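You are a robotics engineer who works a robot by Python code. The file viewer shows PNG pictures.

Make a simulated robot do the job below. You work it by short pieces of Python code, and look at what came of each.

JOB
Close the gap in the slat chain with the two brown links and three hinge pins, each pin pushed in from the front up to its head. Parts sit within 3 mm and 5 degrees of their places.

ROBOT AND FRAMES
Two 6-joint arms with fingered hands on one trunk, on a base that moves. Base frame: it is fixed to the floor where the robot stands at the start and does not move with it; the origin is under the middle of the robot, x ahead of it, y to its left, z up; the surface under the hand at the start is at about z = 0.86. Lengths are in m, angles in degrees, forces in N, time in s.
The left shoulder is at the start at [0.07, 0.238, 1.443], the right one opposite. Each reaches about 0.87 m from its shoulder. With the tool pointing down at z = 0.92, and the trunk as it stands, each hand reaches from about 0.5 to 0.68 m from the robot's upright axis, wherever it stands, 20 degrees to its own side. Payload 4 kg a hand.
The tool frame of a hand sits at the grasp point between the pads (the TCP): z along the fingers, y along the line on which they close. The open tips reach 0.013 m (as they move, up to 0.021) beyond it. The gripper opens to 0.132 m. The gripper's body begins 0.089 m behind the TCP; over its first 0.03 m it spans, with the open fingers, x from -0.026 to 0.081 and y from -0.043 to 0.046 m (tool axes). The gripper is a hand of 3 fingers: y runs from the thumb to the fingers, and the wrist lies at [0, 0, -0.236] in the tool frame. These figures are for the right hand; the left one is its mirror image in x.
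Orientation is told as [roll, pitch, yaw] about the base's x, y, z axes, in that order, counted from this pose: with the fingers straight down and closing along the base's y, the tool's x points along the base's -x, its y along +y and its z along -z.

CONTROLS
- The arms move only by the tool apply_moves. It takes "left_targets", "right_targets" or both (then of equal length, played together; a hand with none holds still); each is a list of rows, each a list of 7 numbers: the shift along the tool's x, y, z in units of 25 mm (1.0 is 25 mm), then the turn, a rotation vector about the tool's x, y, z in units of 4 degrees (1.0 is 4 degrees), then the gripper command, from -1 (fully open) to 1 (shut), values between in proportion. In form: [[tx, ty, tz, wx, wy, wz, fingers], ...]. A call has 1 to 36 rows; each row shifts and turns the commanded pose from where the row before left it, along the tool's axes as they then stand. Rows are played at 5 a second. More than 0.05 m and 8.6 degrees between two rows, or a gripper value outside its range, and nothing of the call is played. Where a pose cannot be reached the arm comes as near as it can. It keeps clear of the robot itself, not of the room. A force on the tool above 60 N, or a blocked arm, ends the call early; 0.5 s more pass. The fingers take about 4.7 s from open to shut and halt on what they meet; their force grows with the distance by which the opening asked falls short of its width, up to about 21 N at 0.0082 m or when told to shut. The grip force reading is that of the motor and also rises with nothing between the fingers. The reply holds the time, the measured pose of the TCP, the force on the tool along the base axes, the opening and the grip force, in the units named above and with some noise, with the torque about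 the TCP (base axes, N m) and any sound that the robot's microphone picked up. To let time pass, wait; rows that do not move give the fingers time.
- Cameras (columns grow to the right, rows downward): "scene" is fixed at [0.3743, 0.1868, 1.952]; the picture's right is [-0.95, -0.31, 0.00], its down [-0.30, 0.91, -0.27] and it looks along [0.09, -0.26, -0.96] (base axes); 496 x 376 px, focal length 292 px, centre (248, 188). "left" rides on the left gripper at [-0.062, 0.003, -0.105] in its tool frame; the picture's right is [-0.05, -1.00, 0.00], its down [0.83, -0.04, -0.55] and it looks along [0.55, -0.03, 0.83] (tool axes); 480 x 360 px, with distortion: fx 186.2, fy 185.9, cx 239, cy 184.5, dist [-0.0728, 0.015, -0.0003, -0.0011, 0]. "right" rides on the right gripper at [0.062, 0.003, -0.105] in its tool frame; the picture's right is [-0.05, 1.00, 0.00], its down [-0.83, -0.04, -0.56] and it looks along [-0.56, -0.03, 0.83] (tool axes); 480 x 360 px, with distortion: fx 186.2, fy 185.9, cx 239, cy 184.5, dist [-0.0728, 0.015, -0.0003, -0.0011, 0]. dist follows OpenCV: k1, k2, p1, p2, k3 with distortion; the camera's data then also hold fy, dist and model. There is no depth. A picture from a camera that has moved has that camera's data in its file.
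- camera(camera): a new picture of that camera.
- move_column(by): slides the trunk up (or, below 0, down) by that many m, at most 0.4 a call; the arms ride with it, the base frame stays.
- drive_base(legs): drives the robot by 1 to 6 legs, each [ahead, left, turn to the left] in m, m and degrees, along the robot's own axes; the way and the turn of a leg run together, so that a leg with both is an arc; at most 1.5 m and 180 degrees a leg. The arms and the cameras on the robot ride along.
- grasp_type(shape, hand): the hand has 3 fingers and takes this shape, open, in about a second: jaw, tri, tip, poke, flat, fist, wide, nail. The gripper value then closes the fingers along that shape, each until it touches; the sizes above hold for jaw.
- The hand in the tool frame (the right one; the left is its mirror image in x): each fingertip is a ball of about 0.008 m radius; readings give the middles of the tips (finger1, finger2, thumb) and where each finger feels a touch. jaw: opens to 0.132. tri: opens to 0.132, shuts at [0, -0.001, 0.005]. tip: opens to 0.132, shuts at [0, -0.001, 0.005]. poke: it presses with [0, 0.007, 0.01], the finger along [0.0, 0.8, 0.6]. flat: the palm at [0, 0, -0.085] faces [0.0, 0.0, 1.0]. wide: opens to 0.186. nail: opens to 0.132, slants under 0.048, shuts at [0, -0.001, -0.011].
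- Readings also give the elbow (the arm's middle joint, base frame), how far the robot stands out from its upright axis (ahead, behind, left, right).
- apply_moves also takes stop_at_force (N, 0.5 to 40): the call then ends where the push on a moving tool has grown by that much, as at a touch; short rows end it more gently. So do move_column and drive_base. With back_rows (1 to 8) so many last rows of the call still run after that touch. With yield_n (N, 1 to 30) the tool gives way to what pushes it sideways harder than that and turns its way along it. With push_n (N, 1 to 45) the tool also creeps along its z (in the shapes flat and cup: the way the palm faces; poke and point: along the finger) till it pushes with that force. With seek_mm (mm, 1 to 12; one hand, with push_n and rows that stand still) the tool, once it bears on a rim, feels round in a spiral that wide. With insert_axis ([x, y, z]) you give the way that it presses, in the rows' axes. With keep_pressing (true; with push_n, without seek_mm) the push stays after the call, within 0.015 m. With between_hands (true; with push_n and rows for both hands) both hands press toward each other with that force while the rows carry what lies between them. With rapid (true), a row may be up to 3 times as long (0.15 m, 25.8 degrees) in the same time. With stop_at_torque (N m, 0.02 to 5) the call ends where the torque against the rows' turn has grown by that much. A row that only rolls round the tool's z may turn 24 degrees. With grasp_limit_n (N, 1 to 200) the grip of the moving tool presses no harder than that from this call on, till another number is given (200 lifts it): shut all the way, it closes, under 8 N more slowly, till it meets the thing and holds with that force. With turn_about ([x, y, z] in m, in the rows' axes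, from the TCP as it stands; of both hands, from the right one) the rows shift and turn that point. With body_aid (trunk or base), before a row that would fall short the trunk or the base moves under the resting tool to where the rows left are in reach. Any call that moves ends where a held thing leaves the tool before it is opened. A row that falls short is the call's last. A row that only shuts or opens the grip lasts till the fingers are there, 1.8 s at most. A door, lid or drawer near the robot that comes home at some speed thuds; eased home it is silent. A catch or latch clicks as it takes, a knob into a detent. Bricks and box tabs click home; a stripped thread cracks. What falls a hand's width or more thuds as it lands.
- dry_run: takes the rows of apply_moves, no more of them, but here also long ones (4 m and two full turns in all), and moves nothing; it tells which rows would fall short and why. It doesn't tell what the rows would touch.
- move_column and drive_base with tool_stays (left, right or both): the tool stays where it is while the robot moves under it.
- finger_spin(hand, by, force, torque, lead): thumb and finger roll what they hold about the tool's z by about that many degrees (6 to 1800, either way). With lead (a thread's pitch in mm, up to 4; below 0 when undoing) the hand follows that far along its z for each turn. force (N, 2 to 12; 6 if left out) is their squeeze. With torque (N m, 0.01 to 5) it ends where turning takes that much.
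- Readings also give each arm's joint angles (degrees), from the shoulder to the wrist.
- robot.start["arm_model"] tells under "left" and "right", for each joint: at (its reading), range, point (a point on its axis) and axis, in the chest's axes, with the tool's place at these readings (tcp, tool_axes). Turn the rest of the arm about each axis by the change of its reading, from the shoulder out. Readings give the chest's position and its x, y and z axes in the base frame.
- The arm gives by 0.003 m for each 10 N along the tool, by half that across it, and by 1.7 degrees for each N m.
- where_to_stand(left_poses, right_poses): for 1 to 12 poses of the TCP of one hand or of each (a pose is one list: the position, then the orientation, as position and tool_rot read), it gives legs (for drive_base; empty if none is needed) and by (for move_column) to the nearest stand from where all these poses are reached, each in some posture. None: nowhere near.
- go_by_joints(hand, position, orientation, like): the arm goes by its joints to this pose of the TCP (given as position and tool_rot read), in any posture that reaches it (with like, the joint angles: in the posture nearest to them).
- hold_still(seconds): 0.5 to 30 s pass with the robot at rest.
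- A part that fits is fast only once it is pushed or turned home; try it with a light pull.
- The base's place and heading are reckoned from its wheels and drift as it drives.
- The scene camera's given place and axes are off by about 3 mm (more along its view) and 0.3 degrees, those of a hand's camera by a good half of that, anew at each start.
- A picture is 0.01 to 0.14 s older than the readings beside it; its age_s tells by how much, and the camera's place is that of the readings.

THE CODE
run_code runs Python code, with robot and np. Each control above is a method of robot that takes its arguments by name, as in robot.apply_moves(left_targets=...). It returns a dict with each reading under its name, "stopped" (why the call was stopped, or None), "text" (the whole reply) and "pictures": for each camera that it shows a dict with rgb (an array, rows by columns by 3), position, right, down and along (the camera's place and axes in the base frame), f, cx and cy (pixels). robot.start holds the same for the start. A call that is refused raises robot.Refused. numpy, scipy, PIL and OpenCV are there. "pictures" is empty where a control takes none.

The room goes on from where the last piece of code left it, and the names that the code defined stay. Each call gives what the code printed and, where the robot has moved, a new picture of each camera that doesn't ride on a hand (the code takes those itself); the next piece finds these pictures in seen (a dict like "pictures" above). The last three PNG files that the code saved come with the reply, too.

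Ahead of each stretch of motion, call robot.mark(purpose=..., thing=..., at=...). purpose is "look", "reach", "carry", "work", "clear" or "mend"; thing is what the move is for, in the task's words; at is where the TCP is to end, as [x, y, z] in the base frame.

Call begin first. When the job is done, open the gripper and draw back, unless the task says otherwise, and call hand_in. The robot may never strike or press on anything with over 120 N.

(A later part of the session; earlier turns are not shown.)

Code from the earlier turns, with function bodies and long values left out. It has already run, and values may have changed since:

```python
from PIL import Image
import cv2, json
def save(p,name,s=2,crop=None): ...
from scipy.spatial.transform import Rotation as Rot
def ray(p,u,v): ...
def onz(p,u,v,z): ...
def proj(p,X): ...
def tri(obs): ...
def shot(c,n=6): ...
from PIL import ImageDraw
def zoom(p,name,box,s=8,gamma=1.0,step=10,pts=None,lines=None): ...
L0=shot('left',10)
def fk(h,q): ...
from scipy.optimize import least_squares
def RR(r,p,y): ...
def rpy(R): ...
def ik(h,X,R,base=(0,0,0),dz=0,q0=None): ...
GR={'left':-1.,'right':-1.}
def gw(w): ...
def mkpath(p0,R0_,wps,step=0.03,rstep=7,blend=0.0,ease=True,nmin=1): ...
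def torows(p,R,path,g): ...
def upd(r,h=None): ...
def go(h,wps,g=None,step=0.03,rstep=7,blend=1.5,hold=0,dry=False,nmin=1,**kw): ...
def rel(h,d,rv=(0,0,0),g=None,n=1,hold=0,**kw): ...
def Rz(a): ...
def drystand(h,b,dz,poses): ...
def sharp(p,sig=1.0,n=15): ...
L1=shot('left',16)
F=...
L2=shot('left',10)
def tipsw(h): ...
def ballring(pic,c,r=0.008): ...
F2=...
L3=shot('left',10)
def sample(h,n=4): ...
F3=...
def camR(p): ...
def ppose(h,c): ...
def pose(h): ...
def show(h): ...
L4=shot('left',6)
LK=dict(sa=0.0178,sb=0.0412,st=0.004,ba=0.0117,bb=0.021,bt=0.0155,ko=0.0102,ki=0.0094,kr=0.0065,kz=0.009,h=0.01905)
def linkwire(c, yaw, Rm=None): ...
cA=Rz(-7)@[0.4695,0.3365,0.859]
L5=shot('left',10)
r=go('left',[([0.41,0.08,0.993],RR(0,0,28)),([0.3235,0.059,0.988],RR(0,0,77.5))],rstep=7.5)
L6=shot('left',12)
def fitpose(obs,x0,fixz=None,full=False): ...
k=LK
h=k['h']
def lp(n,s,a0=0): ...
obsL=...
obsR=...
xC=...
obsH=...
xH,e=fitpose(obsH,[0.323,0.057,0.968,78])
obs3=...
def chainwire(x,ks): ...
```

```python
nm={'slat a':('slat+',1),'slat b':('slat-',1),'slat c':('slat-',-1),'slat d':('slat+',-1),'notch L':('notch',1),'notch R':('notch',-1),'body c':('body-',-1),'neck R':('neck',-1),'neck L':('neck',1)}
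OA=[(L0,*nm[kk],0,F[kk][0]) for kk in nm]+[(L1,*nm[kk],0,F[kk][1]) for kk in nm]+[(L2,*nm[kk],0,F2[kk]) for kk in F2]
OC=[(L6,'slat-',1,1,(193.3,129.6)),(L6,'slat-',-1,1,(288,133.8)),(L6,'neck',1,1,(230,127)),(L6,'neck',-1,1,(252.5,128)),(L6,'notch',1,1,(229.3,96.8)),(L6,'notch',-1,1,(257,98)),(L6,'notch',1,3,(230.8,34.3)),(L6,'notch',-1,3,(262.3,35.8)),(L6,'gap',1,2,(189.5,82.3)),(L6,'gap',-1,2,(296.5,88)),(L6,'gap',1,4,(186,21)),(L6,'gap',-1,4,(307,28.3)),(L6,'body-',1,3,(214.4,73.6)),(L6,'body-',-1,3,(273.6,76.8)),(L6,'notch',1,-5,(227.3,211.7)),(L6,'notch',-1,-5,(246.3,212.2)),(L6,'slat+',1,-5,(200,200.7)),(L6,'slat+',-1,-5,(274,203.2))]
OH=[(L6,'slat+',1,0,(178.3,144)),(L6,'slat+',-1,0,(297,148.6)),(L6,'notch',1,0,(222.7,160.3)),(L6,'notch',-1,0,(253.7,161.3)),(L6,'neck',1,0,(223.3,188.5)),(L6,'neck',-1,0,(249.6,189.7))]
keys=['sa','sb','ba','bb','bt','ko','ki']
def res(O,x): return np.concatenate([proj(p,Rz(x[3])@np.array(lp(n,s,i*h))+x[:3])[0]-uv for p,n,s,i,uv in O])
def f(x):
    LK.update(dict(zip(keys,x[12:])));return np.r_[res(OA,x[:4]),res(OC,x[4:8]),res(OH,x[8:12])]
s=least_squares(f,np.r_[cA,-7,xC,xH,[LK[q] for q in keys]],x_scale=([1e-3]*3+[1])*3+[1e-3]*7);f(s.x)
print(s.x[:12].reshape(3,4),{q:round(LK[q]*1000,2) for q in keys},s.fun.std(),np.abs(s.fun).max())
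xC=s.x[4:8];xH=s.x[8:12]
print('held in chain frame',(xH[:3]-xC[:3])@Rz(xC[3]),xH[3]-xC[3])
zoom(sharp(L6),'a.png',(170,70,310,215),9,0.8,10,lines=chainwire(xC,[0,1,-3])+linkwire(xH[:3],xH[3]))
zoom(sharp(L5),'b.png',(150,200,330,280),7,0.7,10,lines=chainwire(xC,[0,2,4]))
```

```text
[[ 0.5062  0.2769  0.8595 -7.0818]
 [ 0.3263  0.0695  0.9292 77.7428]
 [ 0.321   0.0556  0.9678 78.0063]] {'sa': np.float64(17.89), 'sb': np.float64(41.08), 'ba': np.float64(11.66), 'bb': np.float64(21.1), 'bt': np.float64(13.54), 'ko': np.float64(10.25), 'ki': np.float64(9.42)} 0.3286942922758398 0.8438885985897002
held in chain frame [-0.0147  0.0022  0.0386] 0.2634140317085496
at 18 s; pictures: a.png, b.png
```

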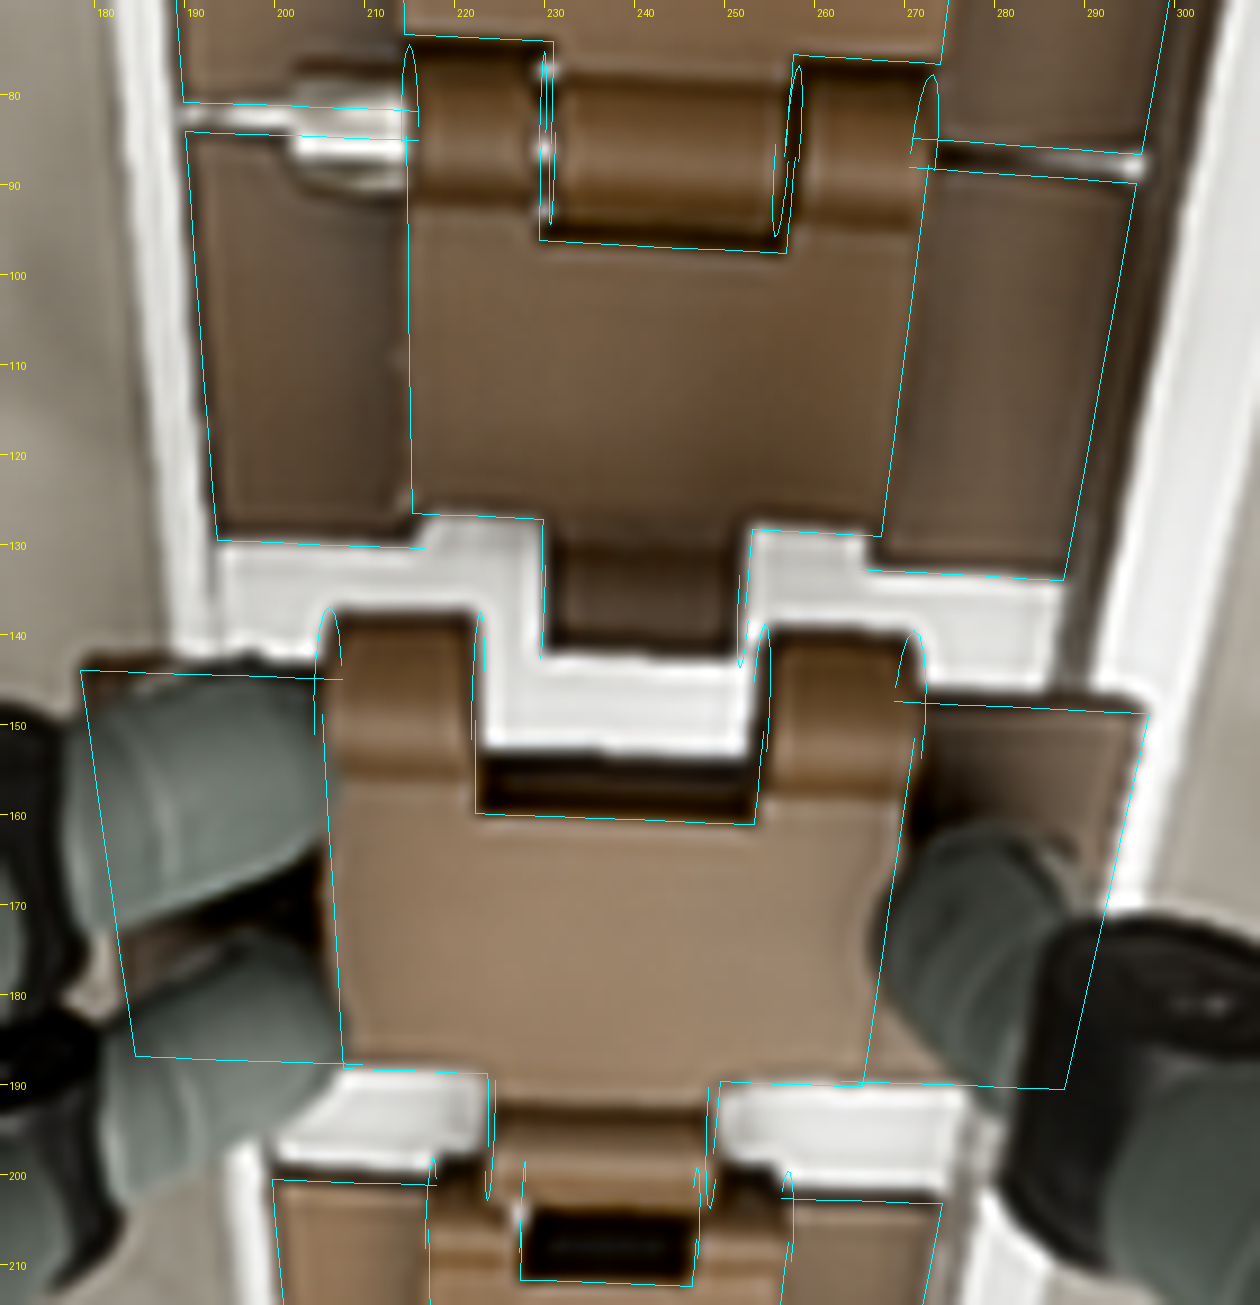

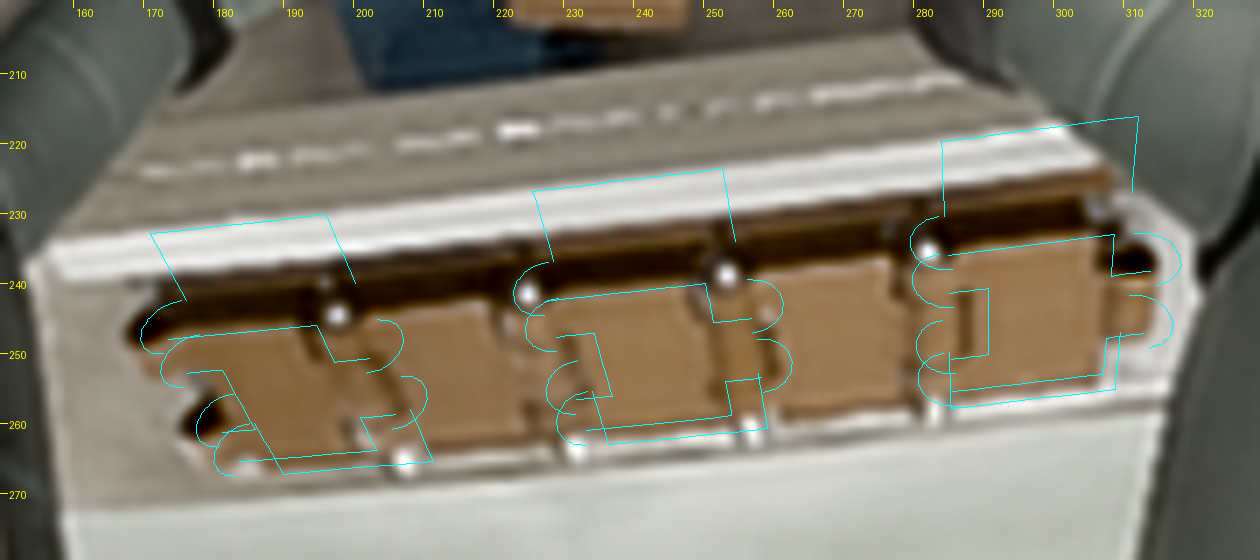

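```python
pH,RH=ppose('left',L6);heldoff=RH.T@(xH[:3]-pH);heldyaw=xH[3]-rpy(RH)[2]
d=Rz(xC[3])@[-0.0045,-0.0022,-0.019]
r=rel('left',d,rv=(0,0,-0.26),n=3,hold=1);show('left')
L7=shot('left',12)
def held(c):
    p,R=ppose('left',c);x=np.r_[p+R@heldoff,rpy(R)[2]+heldyaw];print('held in chain frame',(x[:3]-xC[:3])@Rz(xC[3]),x[3]-xC[3]);return x
x=held(L7)
zoom(sharp(L7),'a.png',(165,70,310,215),9,0.8,10,lines=chainwire(xC,[0,1,-3])+linkwire(x[:3],x[3]))
zoom(sharp(L7),'b.png',(165,70,310,215),9,0.7,5)
```

```text
t 18.9 left pos [0.323, 0.0545, 0.969] rot [0.0, 0.0, 77.3] F [1.3, -0.2, -1.0] M [0.01, 0.02, -0.01] w 0.0393 gf 6.8 q [-14.2, -6.7, 0.0, 124.1, -7.0, -109.6, 163.2]
  stopped: None {'left_touch': [[-0.0104, 0.0214, 0.0064], [0.0117, 0.0227, 0.006], [0.0001, -0.0223, 0.0044]], "left joints allow a turn about the tool's z of": [330.0, -10.0]}
   campose left [0.3252 0.0542 0.9682] [ 0.06  0.07 77.44]
held in chain frame [-0.0198 -0.0014  0.0193] 0.22469140636056295
at 19 s; pictures: scene, a.png, b.png
```

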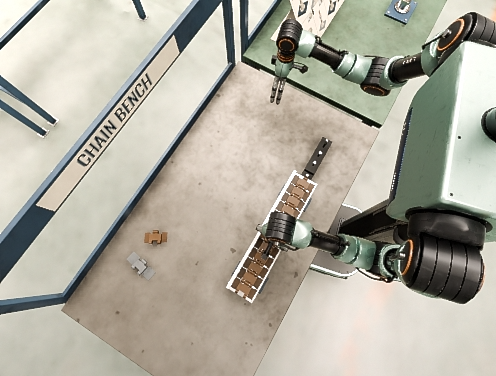

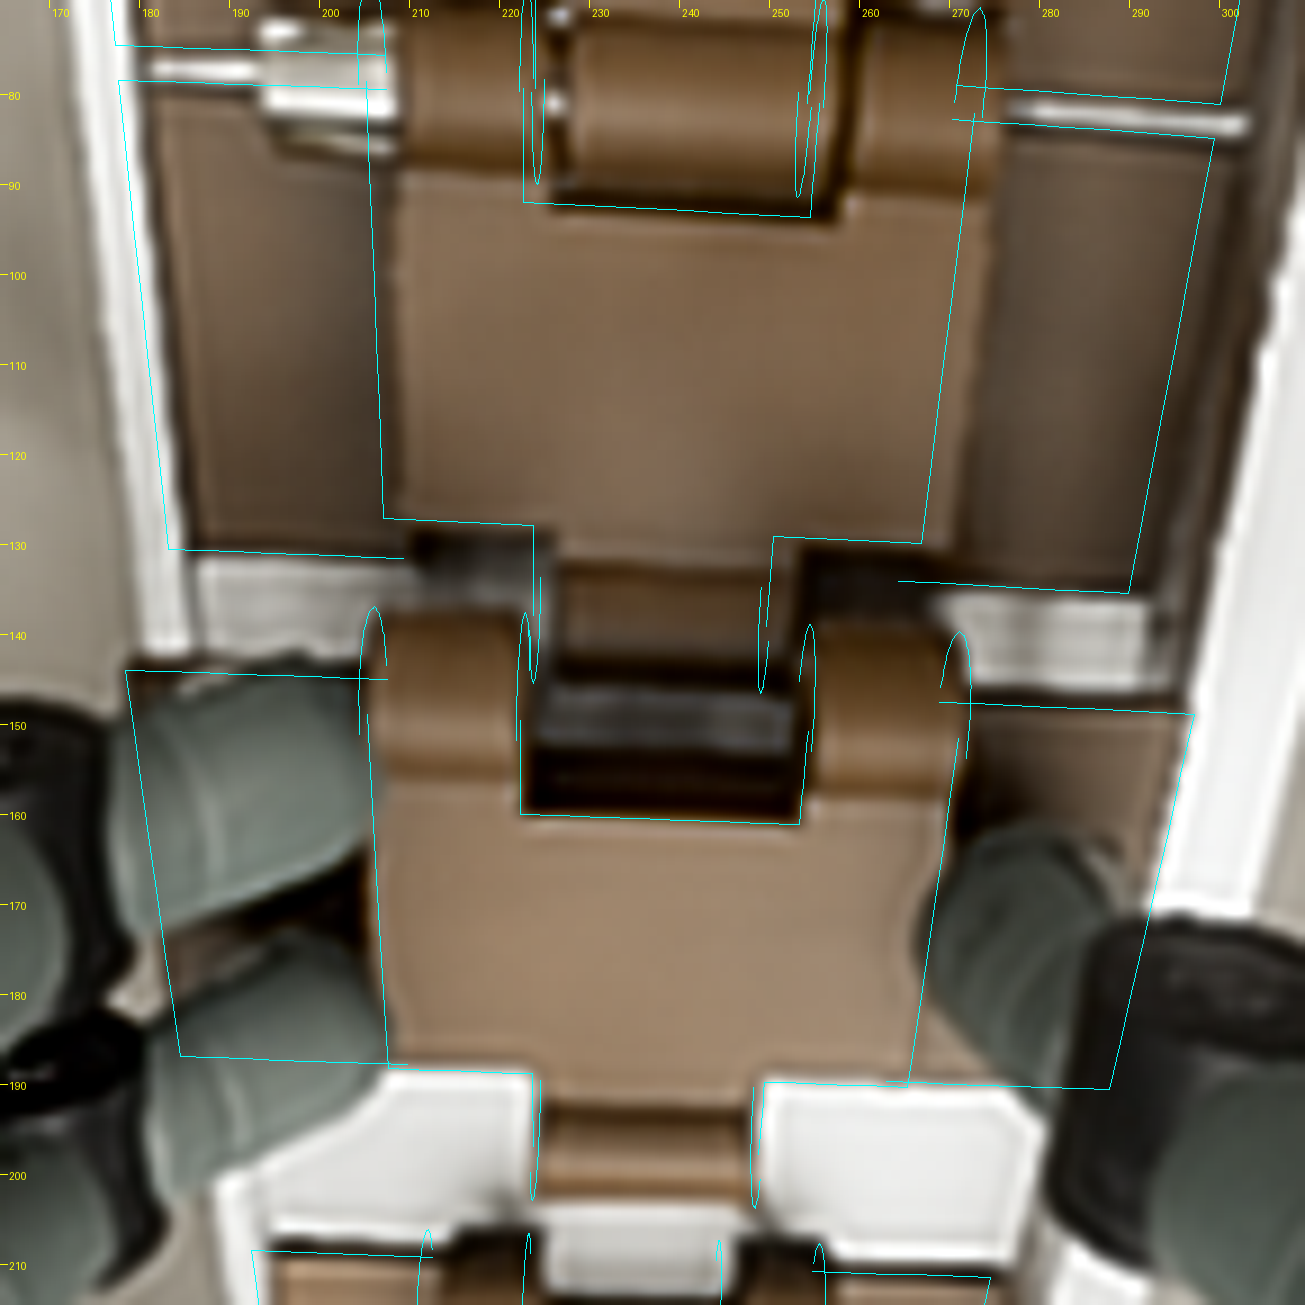

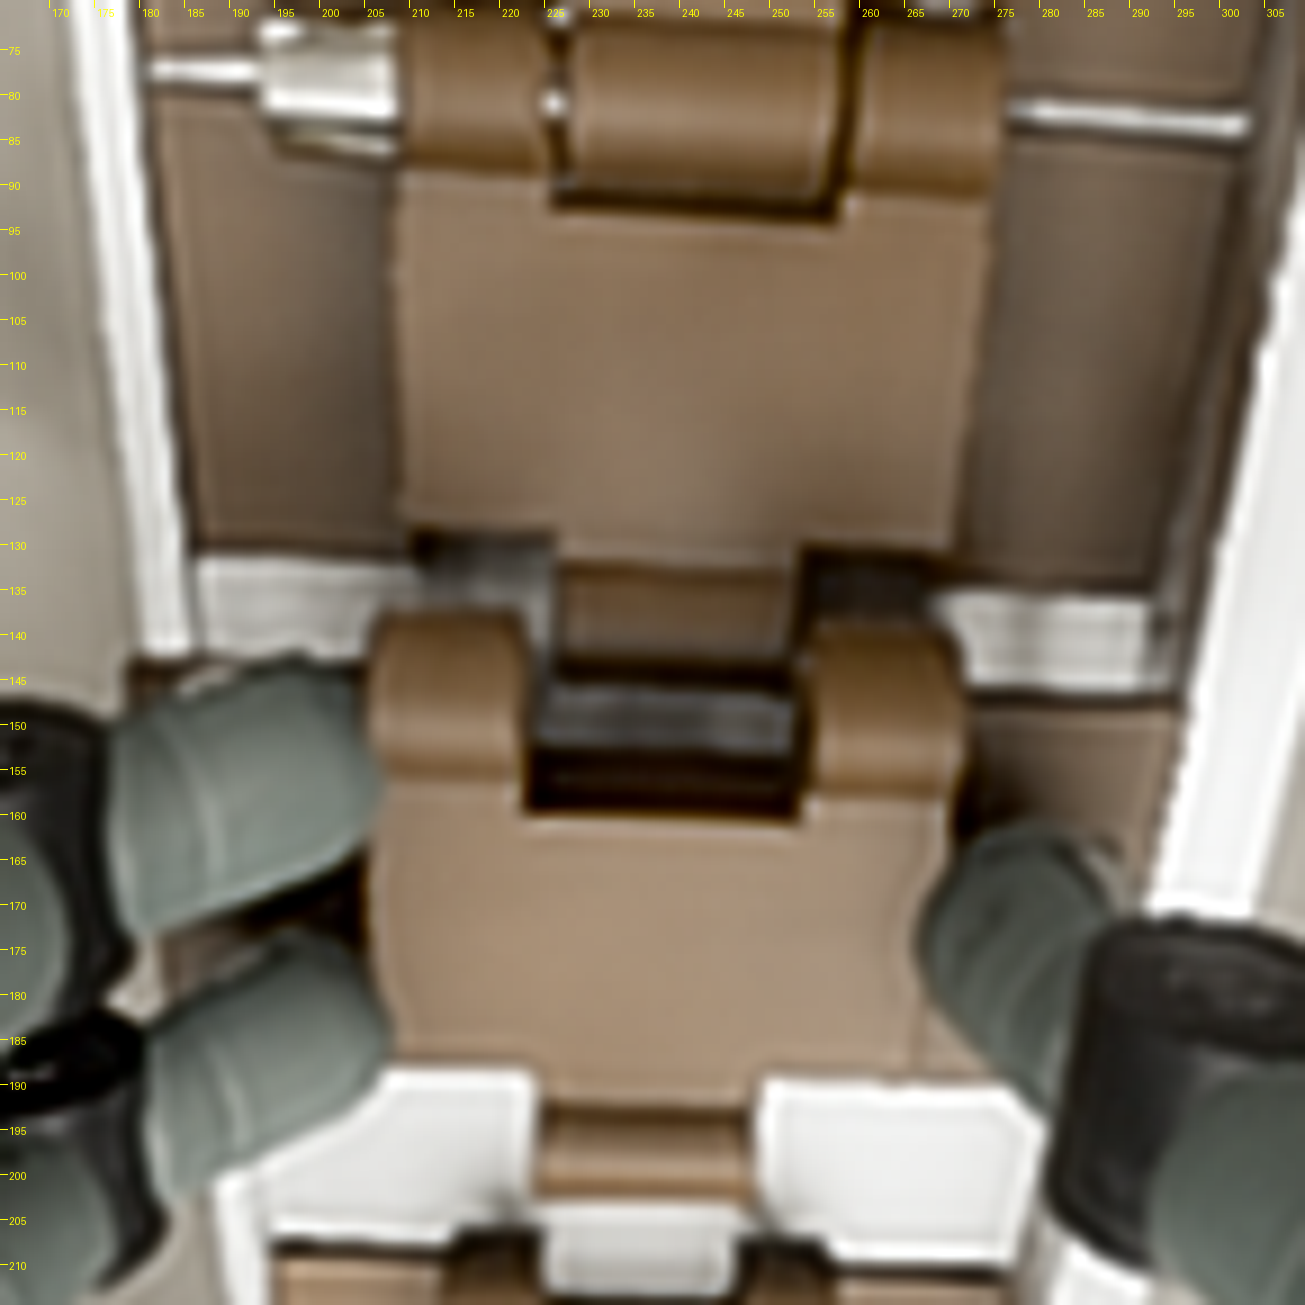

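```python
def rows_base(h,ds,g=None,rvs=None):
    p,R=pose(h);path=[];q=p.copy();Q=R.copy()
    for i,d in enumerate(ds):
        q=q+np.array(d)
        if rvs is not None: Q=Rot.from_rotvec(np.radians(rvs[i])).as_matrix()@Q
        path.append((q,Q))
    if g is not None: GR[h]=g[-1] if hasattr(g,'__len__') else g
    return torows(p,R,path,GR[h] if g is None else g)
def steps(h,ds,g=None,rvs=None,**kw): return upd(robot.apply_moves(**{h+'_targets':rows_base(h,ds,g,rvs)},**kw),h)
RC=Rz(xC[3])
r=steps('left',[RC@[0.0004,-0.0006,-0.002]]+[[0,0,-0.002]]*6+[[0,0,-0.001]]*7,stop_at_force=3);show('left')
L8=shot('left',12);x=held(L8)
zoom(sharp(L8),'b.png',(160,55,320,230),8,0.7,5)
```

```text
t 20.2 left pos [0.3265, 0.0547, 0.9647] rot [-0.1, 0.0, 77.3] F [0.0, -0.7, 0.9] M [-0.04, -0.02, 0.02] w 0.0393 gf 7.1 q [-14.1, -6.5, 0.0, 123.4, -6.7, -109.0, 163.4]
  stopped: stopped in row 4 (left hand): the force on the tool changed by as much as was asked; the commanded pose now lies on the row's line, as far along as the tool got {'left_touch': [[-0.0105, 0.0218, 0.0064], [0.012, 0.0204, 0.0048], [-0.0006, -0.0217, 0.0054]], "left joints allow a turn about the tool's z of": [330.0, 0.0], 'stopped in row 4 (left hand)': "the force on the tool changed by as much as was asked; the commanded pose now lies on the row's line, as far along as the tool got"}
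   campose left [0.3253 0.0547 0.9651] [-0.01  0.   77.34]
held in chain frame [-0.0193 -0.0013  0.0163] 0.12513265858488865
at 20 s; pictures: scene, b.png
```

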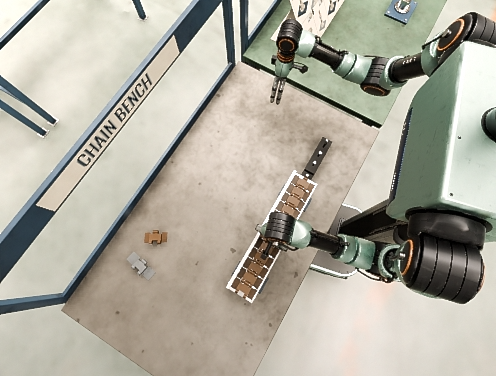

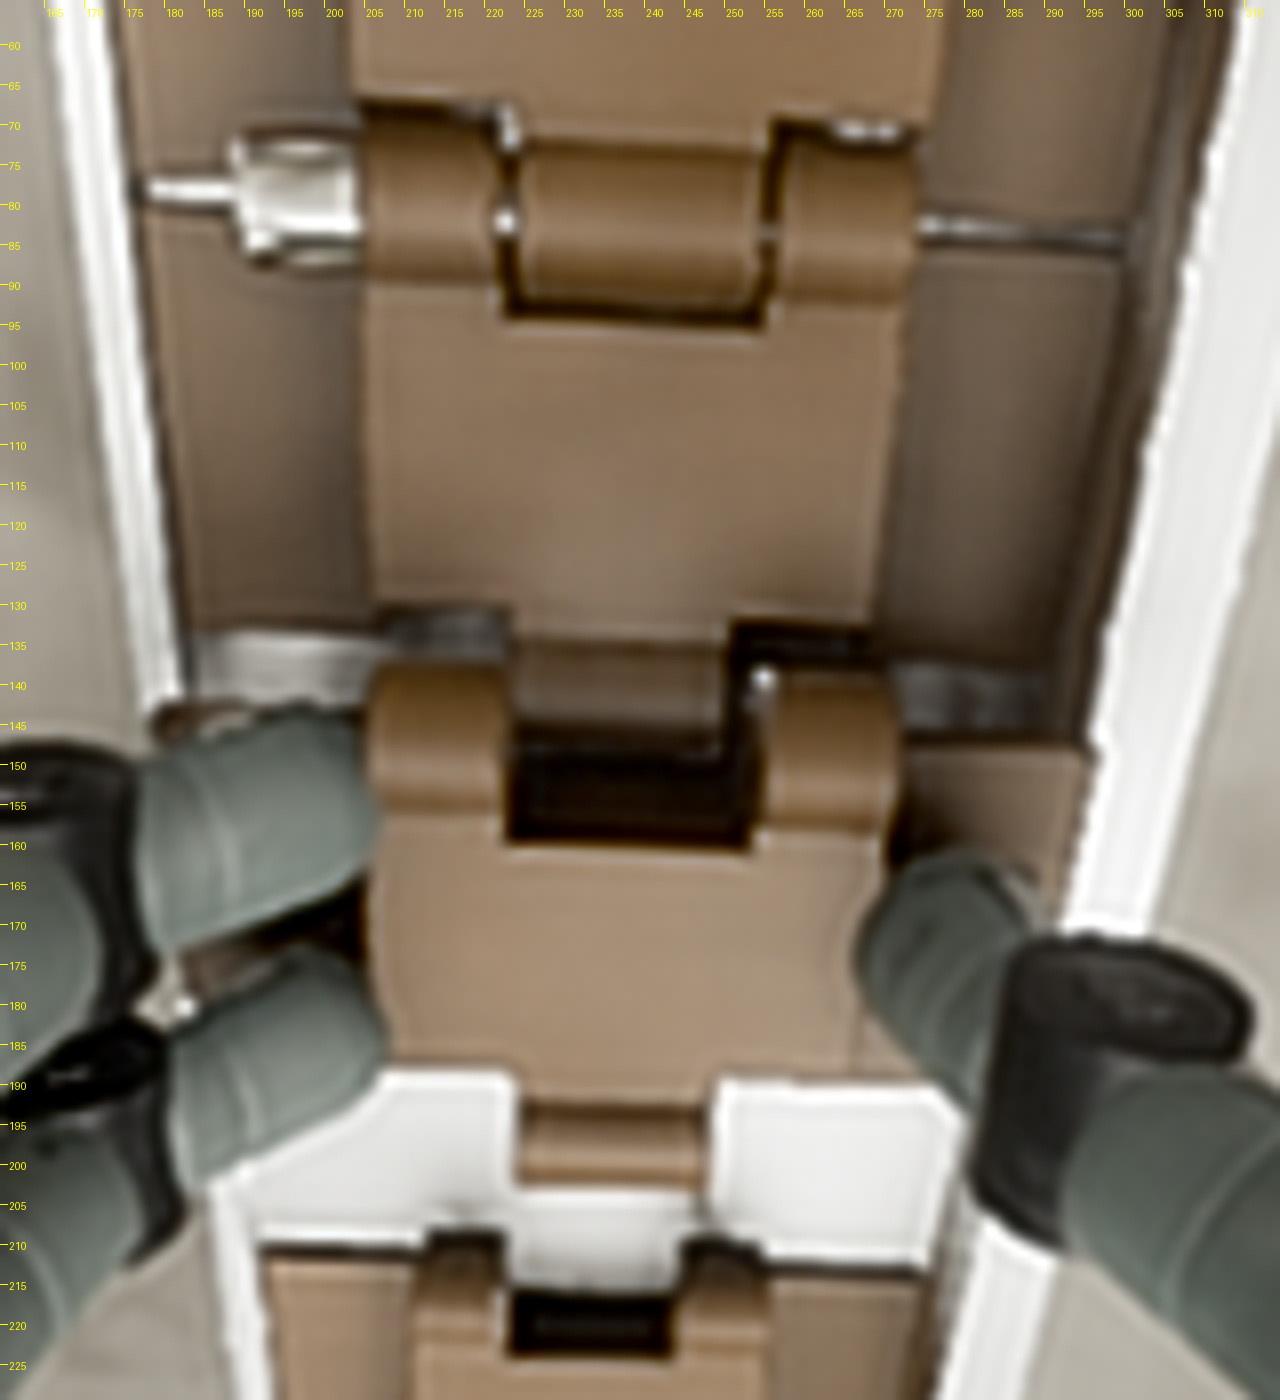

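```python
def fitchain(pic,pts,x0=None):
    O=[(pic,n,s,i,uv) for n,s,i,uv in pts]
    s=least_squares(lambda x:res(O,x),xC if x0 is None else x0,x_scale=[1e-3]*3+[1]);print('fit',s.x,s.fun.std().round(2));return s.x
xc=fitchain(L8,[('neck',1,1,(223,130.8)),('neck',-1,1,(250.5,132)),('notch',1,1,(222.3,94.3)),('notch',-1,1,(255.2,96)),('slat-',1,1,(182.5,133)),('slat-',-1,1,(289.5,138)),('notch',1,-5,(222.7,224)),('notch',-1,-5,(243.8,224.4)),('body-',1,3,(204.3,66.5))])
x=held(L8);e=(x[:3]-xc[:3])@Rz(xc[3]);print(e,x[3]-xc[3])
r=steps('left',[RC@[0,-e[1],0.0004],[0,0,0]]+[[0,0,-0.002]]*6+[[0,0,-0.001]]*7,stop_at_force=3);show('left')
L9=shot('left',12);x=held(L9)
zoom(sharp(L9),'b.png',(160,55,320,230),8,0.7,5)
```

```text
fit [ 0.3262  0.069   0.9288 77.5403] 0.31
held in chain frame [-0.0193 -0.0013  0.0163] 0.12513265858488865
[-0.0188 -0.0014  0.0166] 0.327639460453895
t 23.2 left pos [0.3245, 0.0549, 0.9501] rot [0.0, 0.0, 77.3] F [0.6, 0.9, -0.7] M [-0.02, -0.01, -0.01] w 0.0395 gf 7.0 q [-15.0, -6.3, 0.0, 121.5, -6.3, -106.4, 163.8]
  stopped: stopped in row 13 (left hand): the force on the tool changed by as much as was asked; the commanded pose now lies on the row's line, as far along as the tool got {'left_touch': [[-0.0113, 0.0214, 0.0055], [0.0118, 0.0225, 0.0068], [-0.0006, -0.0218, 0.0044]], "left joints allow a turn about the tool's z of": [330.0, 0.0], 'stopped in row 13 (left hand)': "the force on the tool changed by as much as was asked; the commanded pose now lies on the row's line, as far along as the tool got"}
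   campose left [0.3242 0.0545 0.9515] [ 0.1   0.05 77.39]
held in chain frame [-0.0198 -0.0003  0.0026] 0.17031953206220862
at 23 s; pictures: scene, b.png
```

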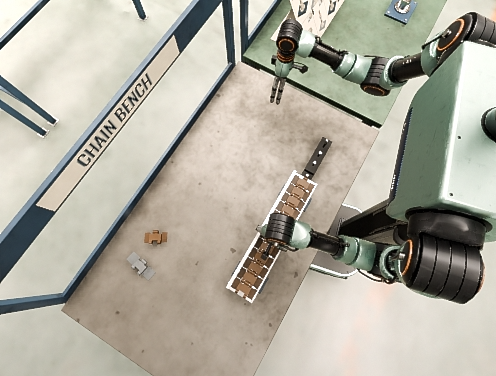

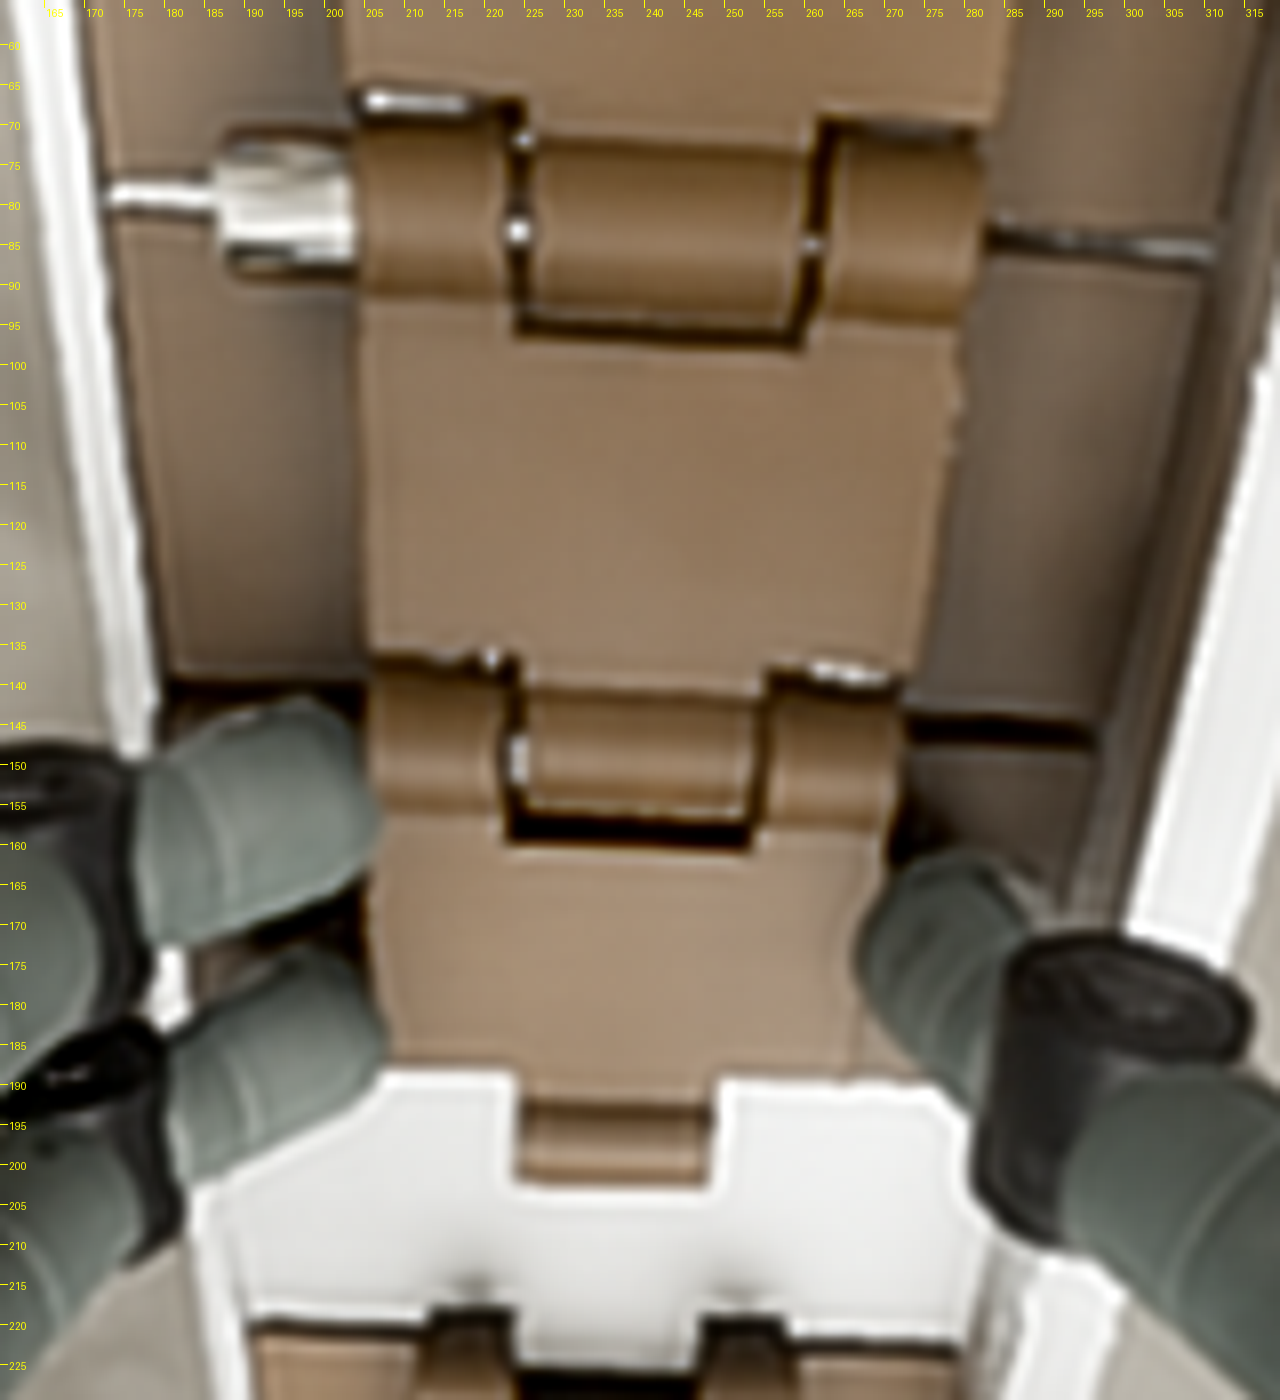

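```python
xc=fitchain(L9,[('neck',1,1,(224.5,136.5)),('neck',-1,1,(255,137.7)),('notch',1,1,(223.4,96.6)),('notch',-1,1,(260.2,98.5)),('slat-',1,1,(179.7,139)),('slat-',-1,1,(296.5,144.5)),('gap',1,2,(172.5,78.5)),('gap',-1,2,(311.3,85.8)),('body-',1,3,(203,65)),('body-',-1,3,(283,70)),('slat+',1,-5,(190.5,221.3)),('slat+',-1,-5,(279.3,224.3))])
x=held(L9);e=(x[:3]-xc[:3])@Rz(xc[3]);print(e,x[3]-xc[3])
zoom(sharp(L9),'a.png',(170,110,310,215),9,0.7,5,lines=chainwire(xc,[0,-1]))
```

```text
fit [ 0.327   0.0693  0.9299 77.596 ] 0.4
held in chain frame [-0.0198 -0.0003  0.0026] 0.17031953206220862
[-0.0197  0.0004  0.0019] 0.3171382891241734
at 23 s; pictures: a.png
```

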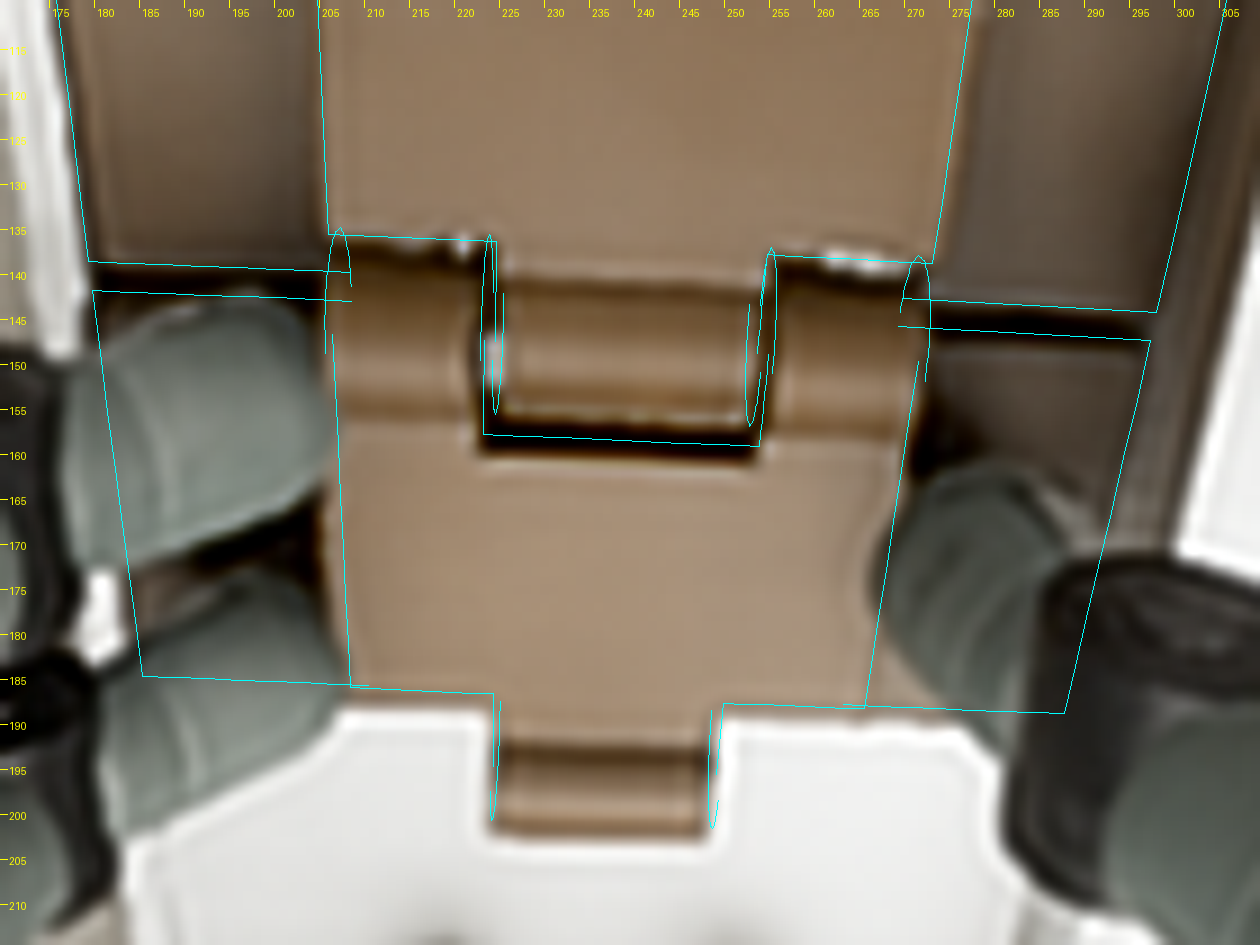

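```python
r=steps('left',[RC@[0.0006,-0.0004,0]]+[[0,0,0]]*5,push_n=2.0);show('left')
L10=shot('left',12)
zoom(sharp(L10),'b.png',(160,55,320,230),8,0.7,5)
```

```text
t 24.8 left pos [0.3247, 0.0558, 0.9478] rot [-0.1, 0.0, 77.3] F [-0.8, -0.9, 1.4] M [-0.04, -0.02, 0.01] w 0.0395 gf 7.3 q [-14.9, -5.9, 0.0, 121.1, -5.9, -105.9, 164.1]
  stopped: None {'left_mean force': [0.0, -0.1, 0.46], 'left_touch': [[-0.0109, 0.0215, 0.0048], [0.0109, 0.0227, 0.005], [0.0004, -0.0221, 0.0052]], 'right_mean force': [0.27, -0.1, -0.07], "left joints allow a turn about the tool's z of": [330.0, 0.0]}
   campose left [0.3232 0.0552 0.9481] [ 0.05 -0.02 77.38]
at 25 s; pictures: scene, b.png
```

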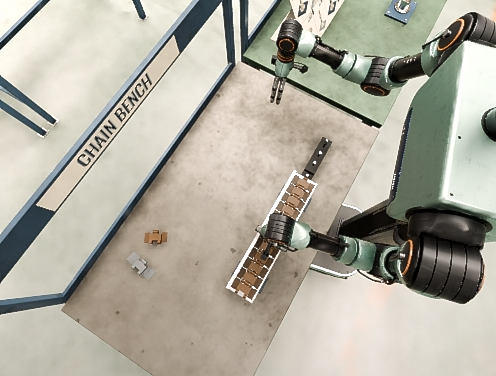

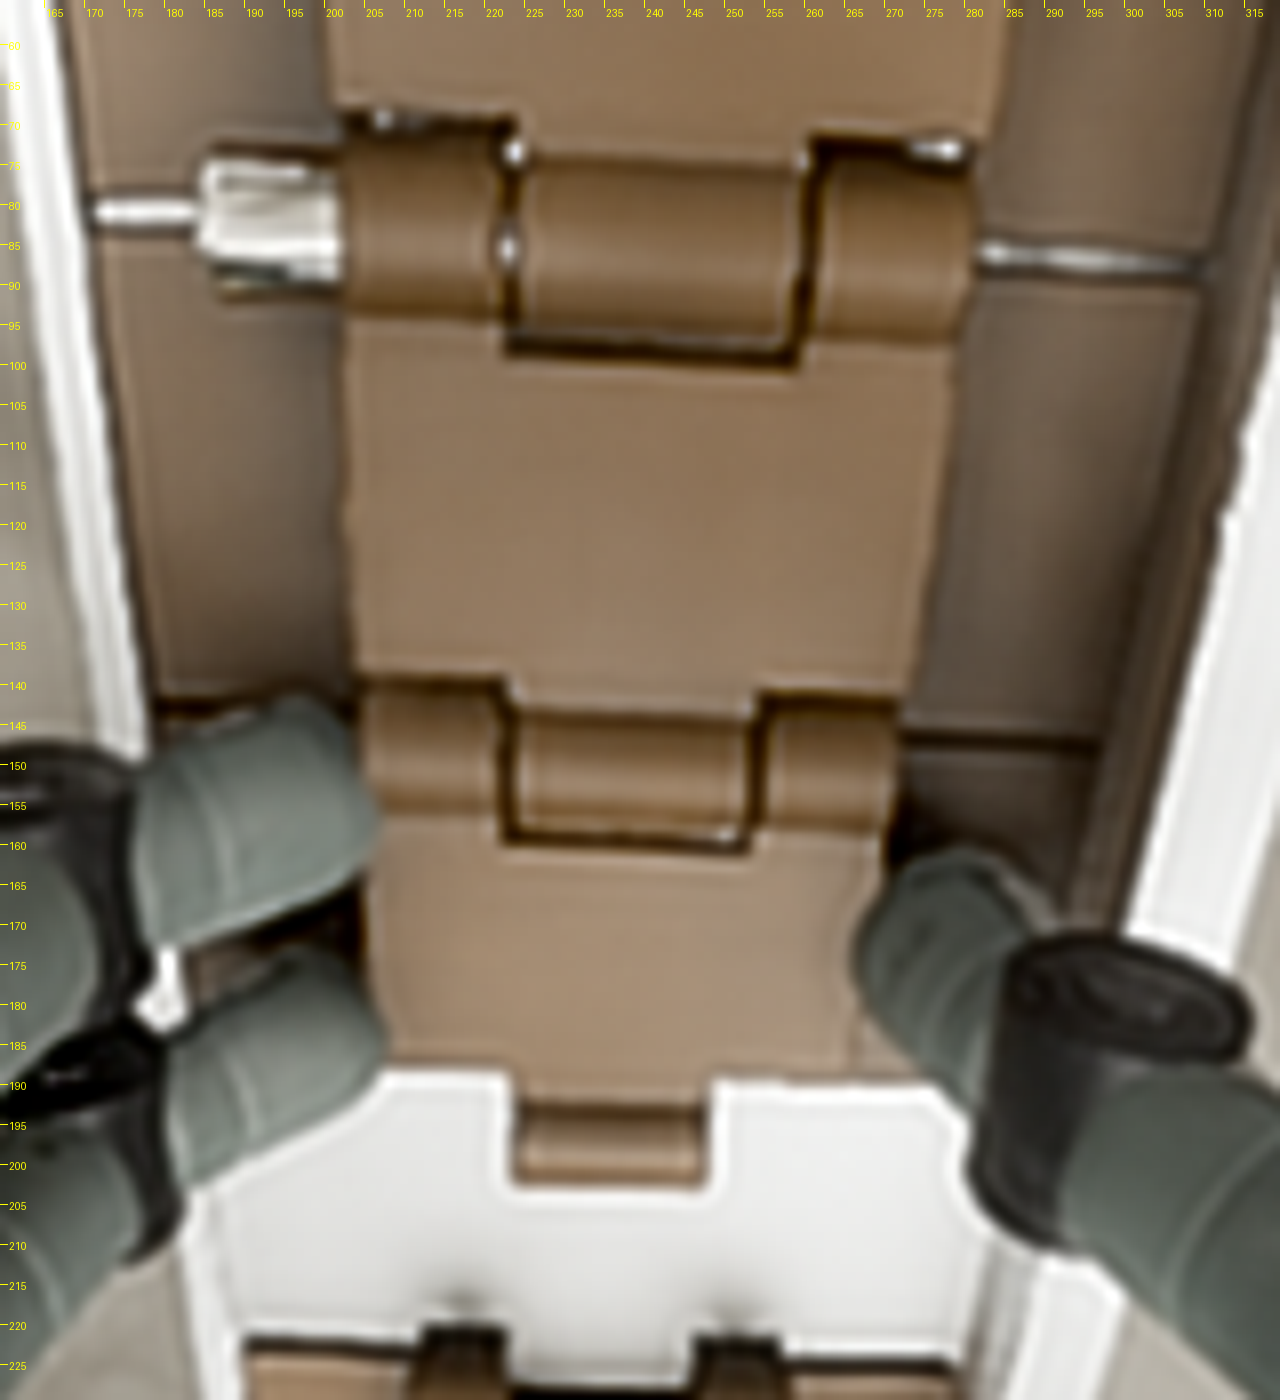

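```python
xc=fitchain(L10,[('neck',1,1,(223.2,139.2)),('neck',-1,1,(254.2,140.4)),('notch',1,1,(222.1,99)),('notch',-1,1,(259.6,100.8)),('slat-',1,1,(178.3,141.6)),('slat-',-1,1,(296.8,146.8)),('gap',1,2,(170.8,80.6)),('gap',-1,2,(311.3,88)),('body-',1,3,(201.2,67.5)),('body-',-1,3,(282.8,72.3)),('slat+',1,-5,(189.7,223.4)),('slat+',-1,-5,(279,226.2))])
x=held(L10);e=(x[:3]-xc[:3])@Rz(xc[3]);print(e,x[3]-xc[3])
def rect(pic,x,name,z=0.0135,ar=(-0.12,0.06),br=(-0.055,0.055),s=7000,gamma=0.7,marks=()):
    A_,B_=np.meshgrid(np.arange(ar[1],ar[0],-1/s),np.arange(br[0],br[1],1/s))
    X=np.stack([A_.ravel(),B_.ravel(),np.full(A_.size,z)],1)@Rz(x[3]).T+x[:3]
    uv=proj(pic,X).astype(np.float32)
    im=cv2.remap(np.asarray(pic['rgb'],np.float32),uv[:,0].reshape(A_.shape),uv[:,1].reshape(A_.shape),cv2.INTER_CUBIC)
    I=Image.fromarray((np.clip(im/255,0,1)**gamma*255).astype(np.uint8));d=ImageDraw.Draw(I)
    for a,b0,b1 in marks: d.line([(ar[1]-a)*s,(b0-br[0])*s,(ar[1]-a)*s,(b1-br[0])*s],fill='cyan')
    if name: I.save(name)
    return im,A_[0],B_[:,0]
im,aa,bb=rect(sharp(L10),xc,'a.png',marks=[(i*2*h,0.045,0.055) for i in (1,0,-1,-2)])
import matplotlib;matplotlib.use('Agg');import matplotlib.pyplot as plt
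```

```text
fit [ 0.3254  0.0691  0.9286 77.6359] 0.35
held in chain frame [-0.0193  0.0008 -0.0007] 0.16332231990828916
[-0.0187 -0.0001 -0.0002] 0.2702747449465477
Traceback (most recent call last):
  File "code28", line 14, in <module>
    import matplotlib;matplotlib.use('Agg');import matplotlib.pyplot as plt
    ^^^^^^^^^^^^^^^^^
ModuleNotFoundError: No module named 'matplotlib'
at 25 s; pictures: a.png
```

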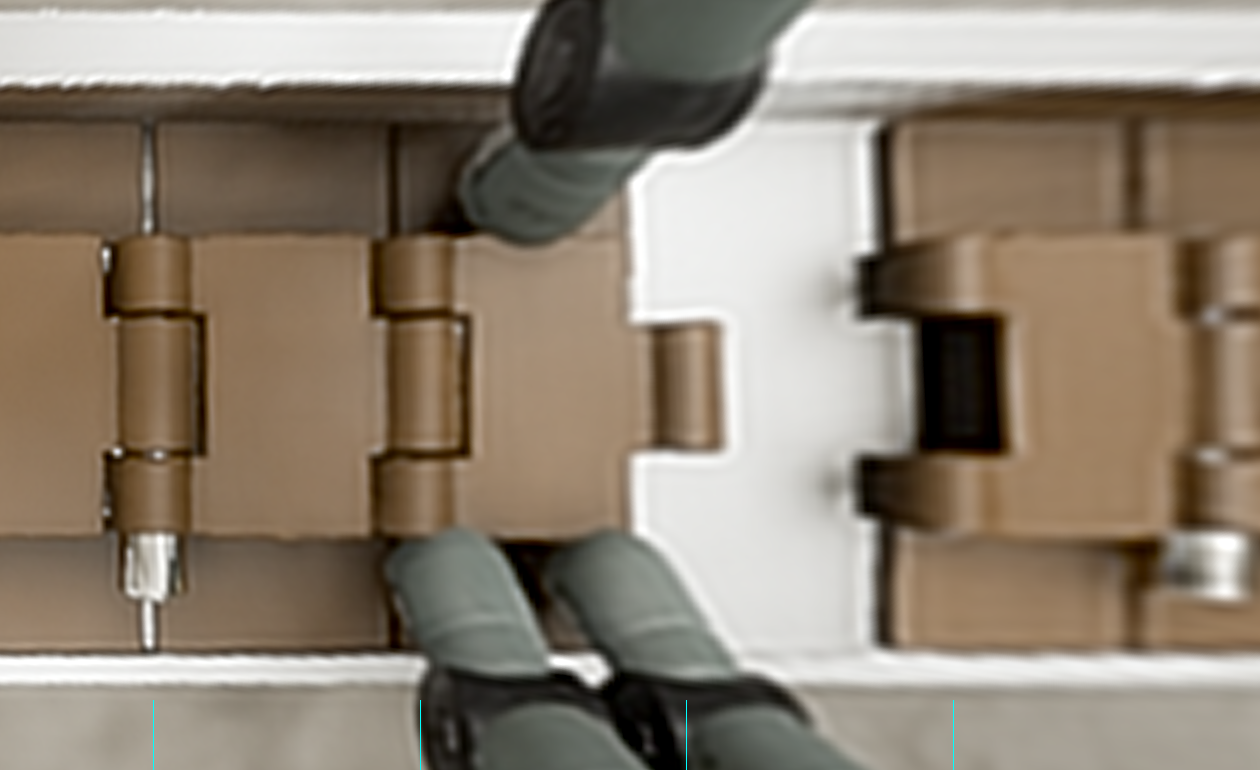

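```python
r=steps('left',[RC@[-0.0005,0,0.0001],[0,0,0]]);show('left')
L11=shot('left',12)
def track(pa,pb,uv,w=6):
    a=cv2.cvtColor(np.asarray(pa['rgb'],np.float32),cv2.COLOR_RGB2GRAY).astype(np.uint8);b=cv2.cvtColor(np.asarray(pb['rgb'],np.float32),cv2.COLOR_RGB2GRAY).astype(np.uint8)
    q,st,er=cv2.calcOpticalFlowPyrLK(a,b,np.array(uv,np.float32).reshape(-1,1,2),None,winSize=(2*w+1,2*w+1),maxLevel=1);return q.reshape(-1,2)
uv=np.array([(222,99),(259.6,100.8),(201,67.5),(282,72),(190,223),(279,226),(223,188.5),(249.6,189.7),(224,202)])
print((track(L10,L11,uv)-uv).T)
zoom(sharp(L11),'b.png',(160,55,320,230),8,0.7,5)
```

```text
t 25.8 left pos [0.3246, 0.0558, 0.9473] rot [-0.1, 0.0, 77.3] F [0.1, -0.7, 0.5] M [-0.01, -0.01, -0.02] w 0.0396 gf 7.5 q [-15.0, -5.9, 0.0, 121.1, -5.9, -105.8, 164.1]
  stopped: None {'left_touch': [[-0.0107, 0.0209, 0.0051], [0.0114, 0.0223, 0.0062], [0.0, -0.022, 0.0045]], "left joints allow a turn about the tool's z of": [330.0, 0.0]}
   campose left [0.3231 0.0552 0.9476] [ 0.01 -0.02 77.38]
[[ 0.1979 -0.0099  0.1432  0.6724 -0.0798  0.1582 -0.0664 -0.1577  0.1038]
 [ 0.1791  0.1748  0.101  -0.236   0.5568  0.5162 -0.0067  0.2671 -0.0469]]
at 26 s; pictures: scene, b.png
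```

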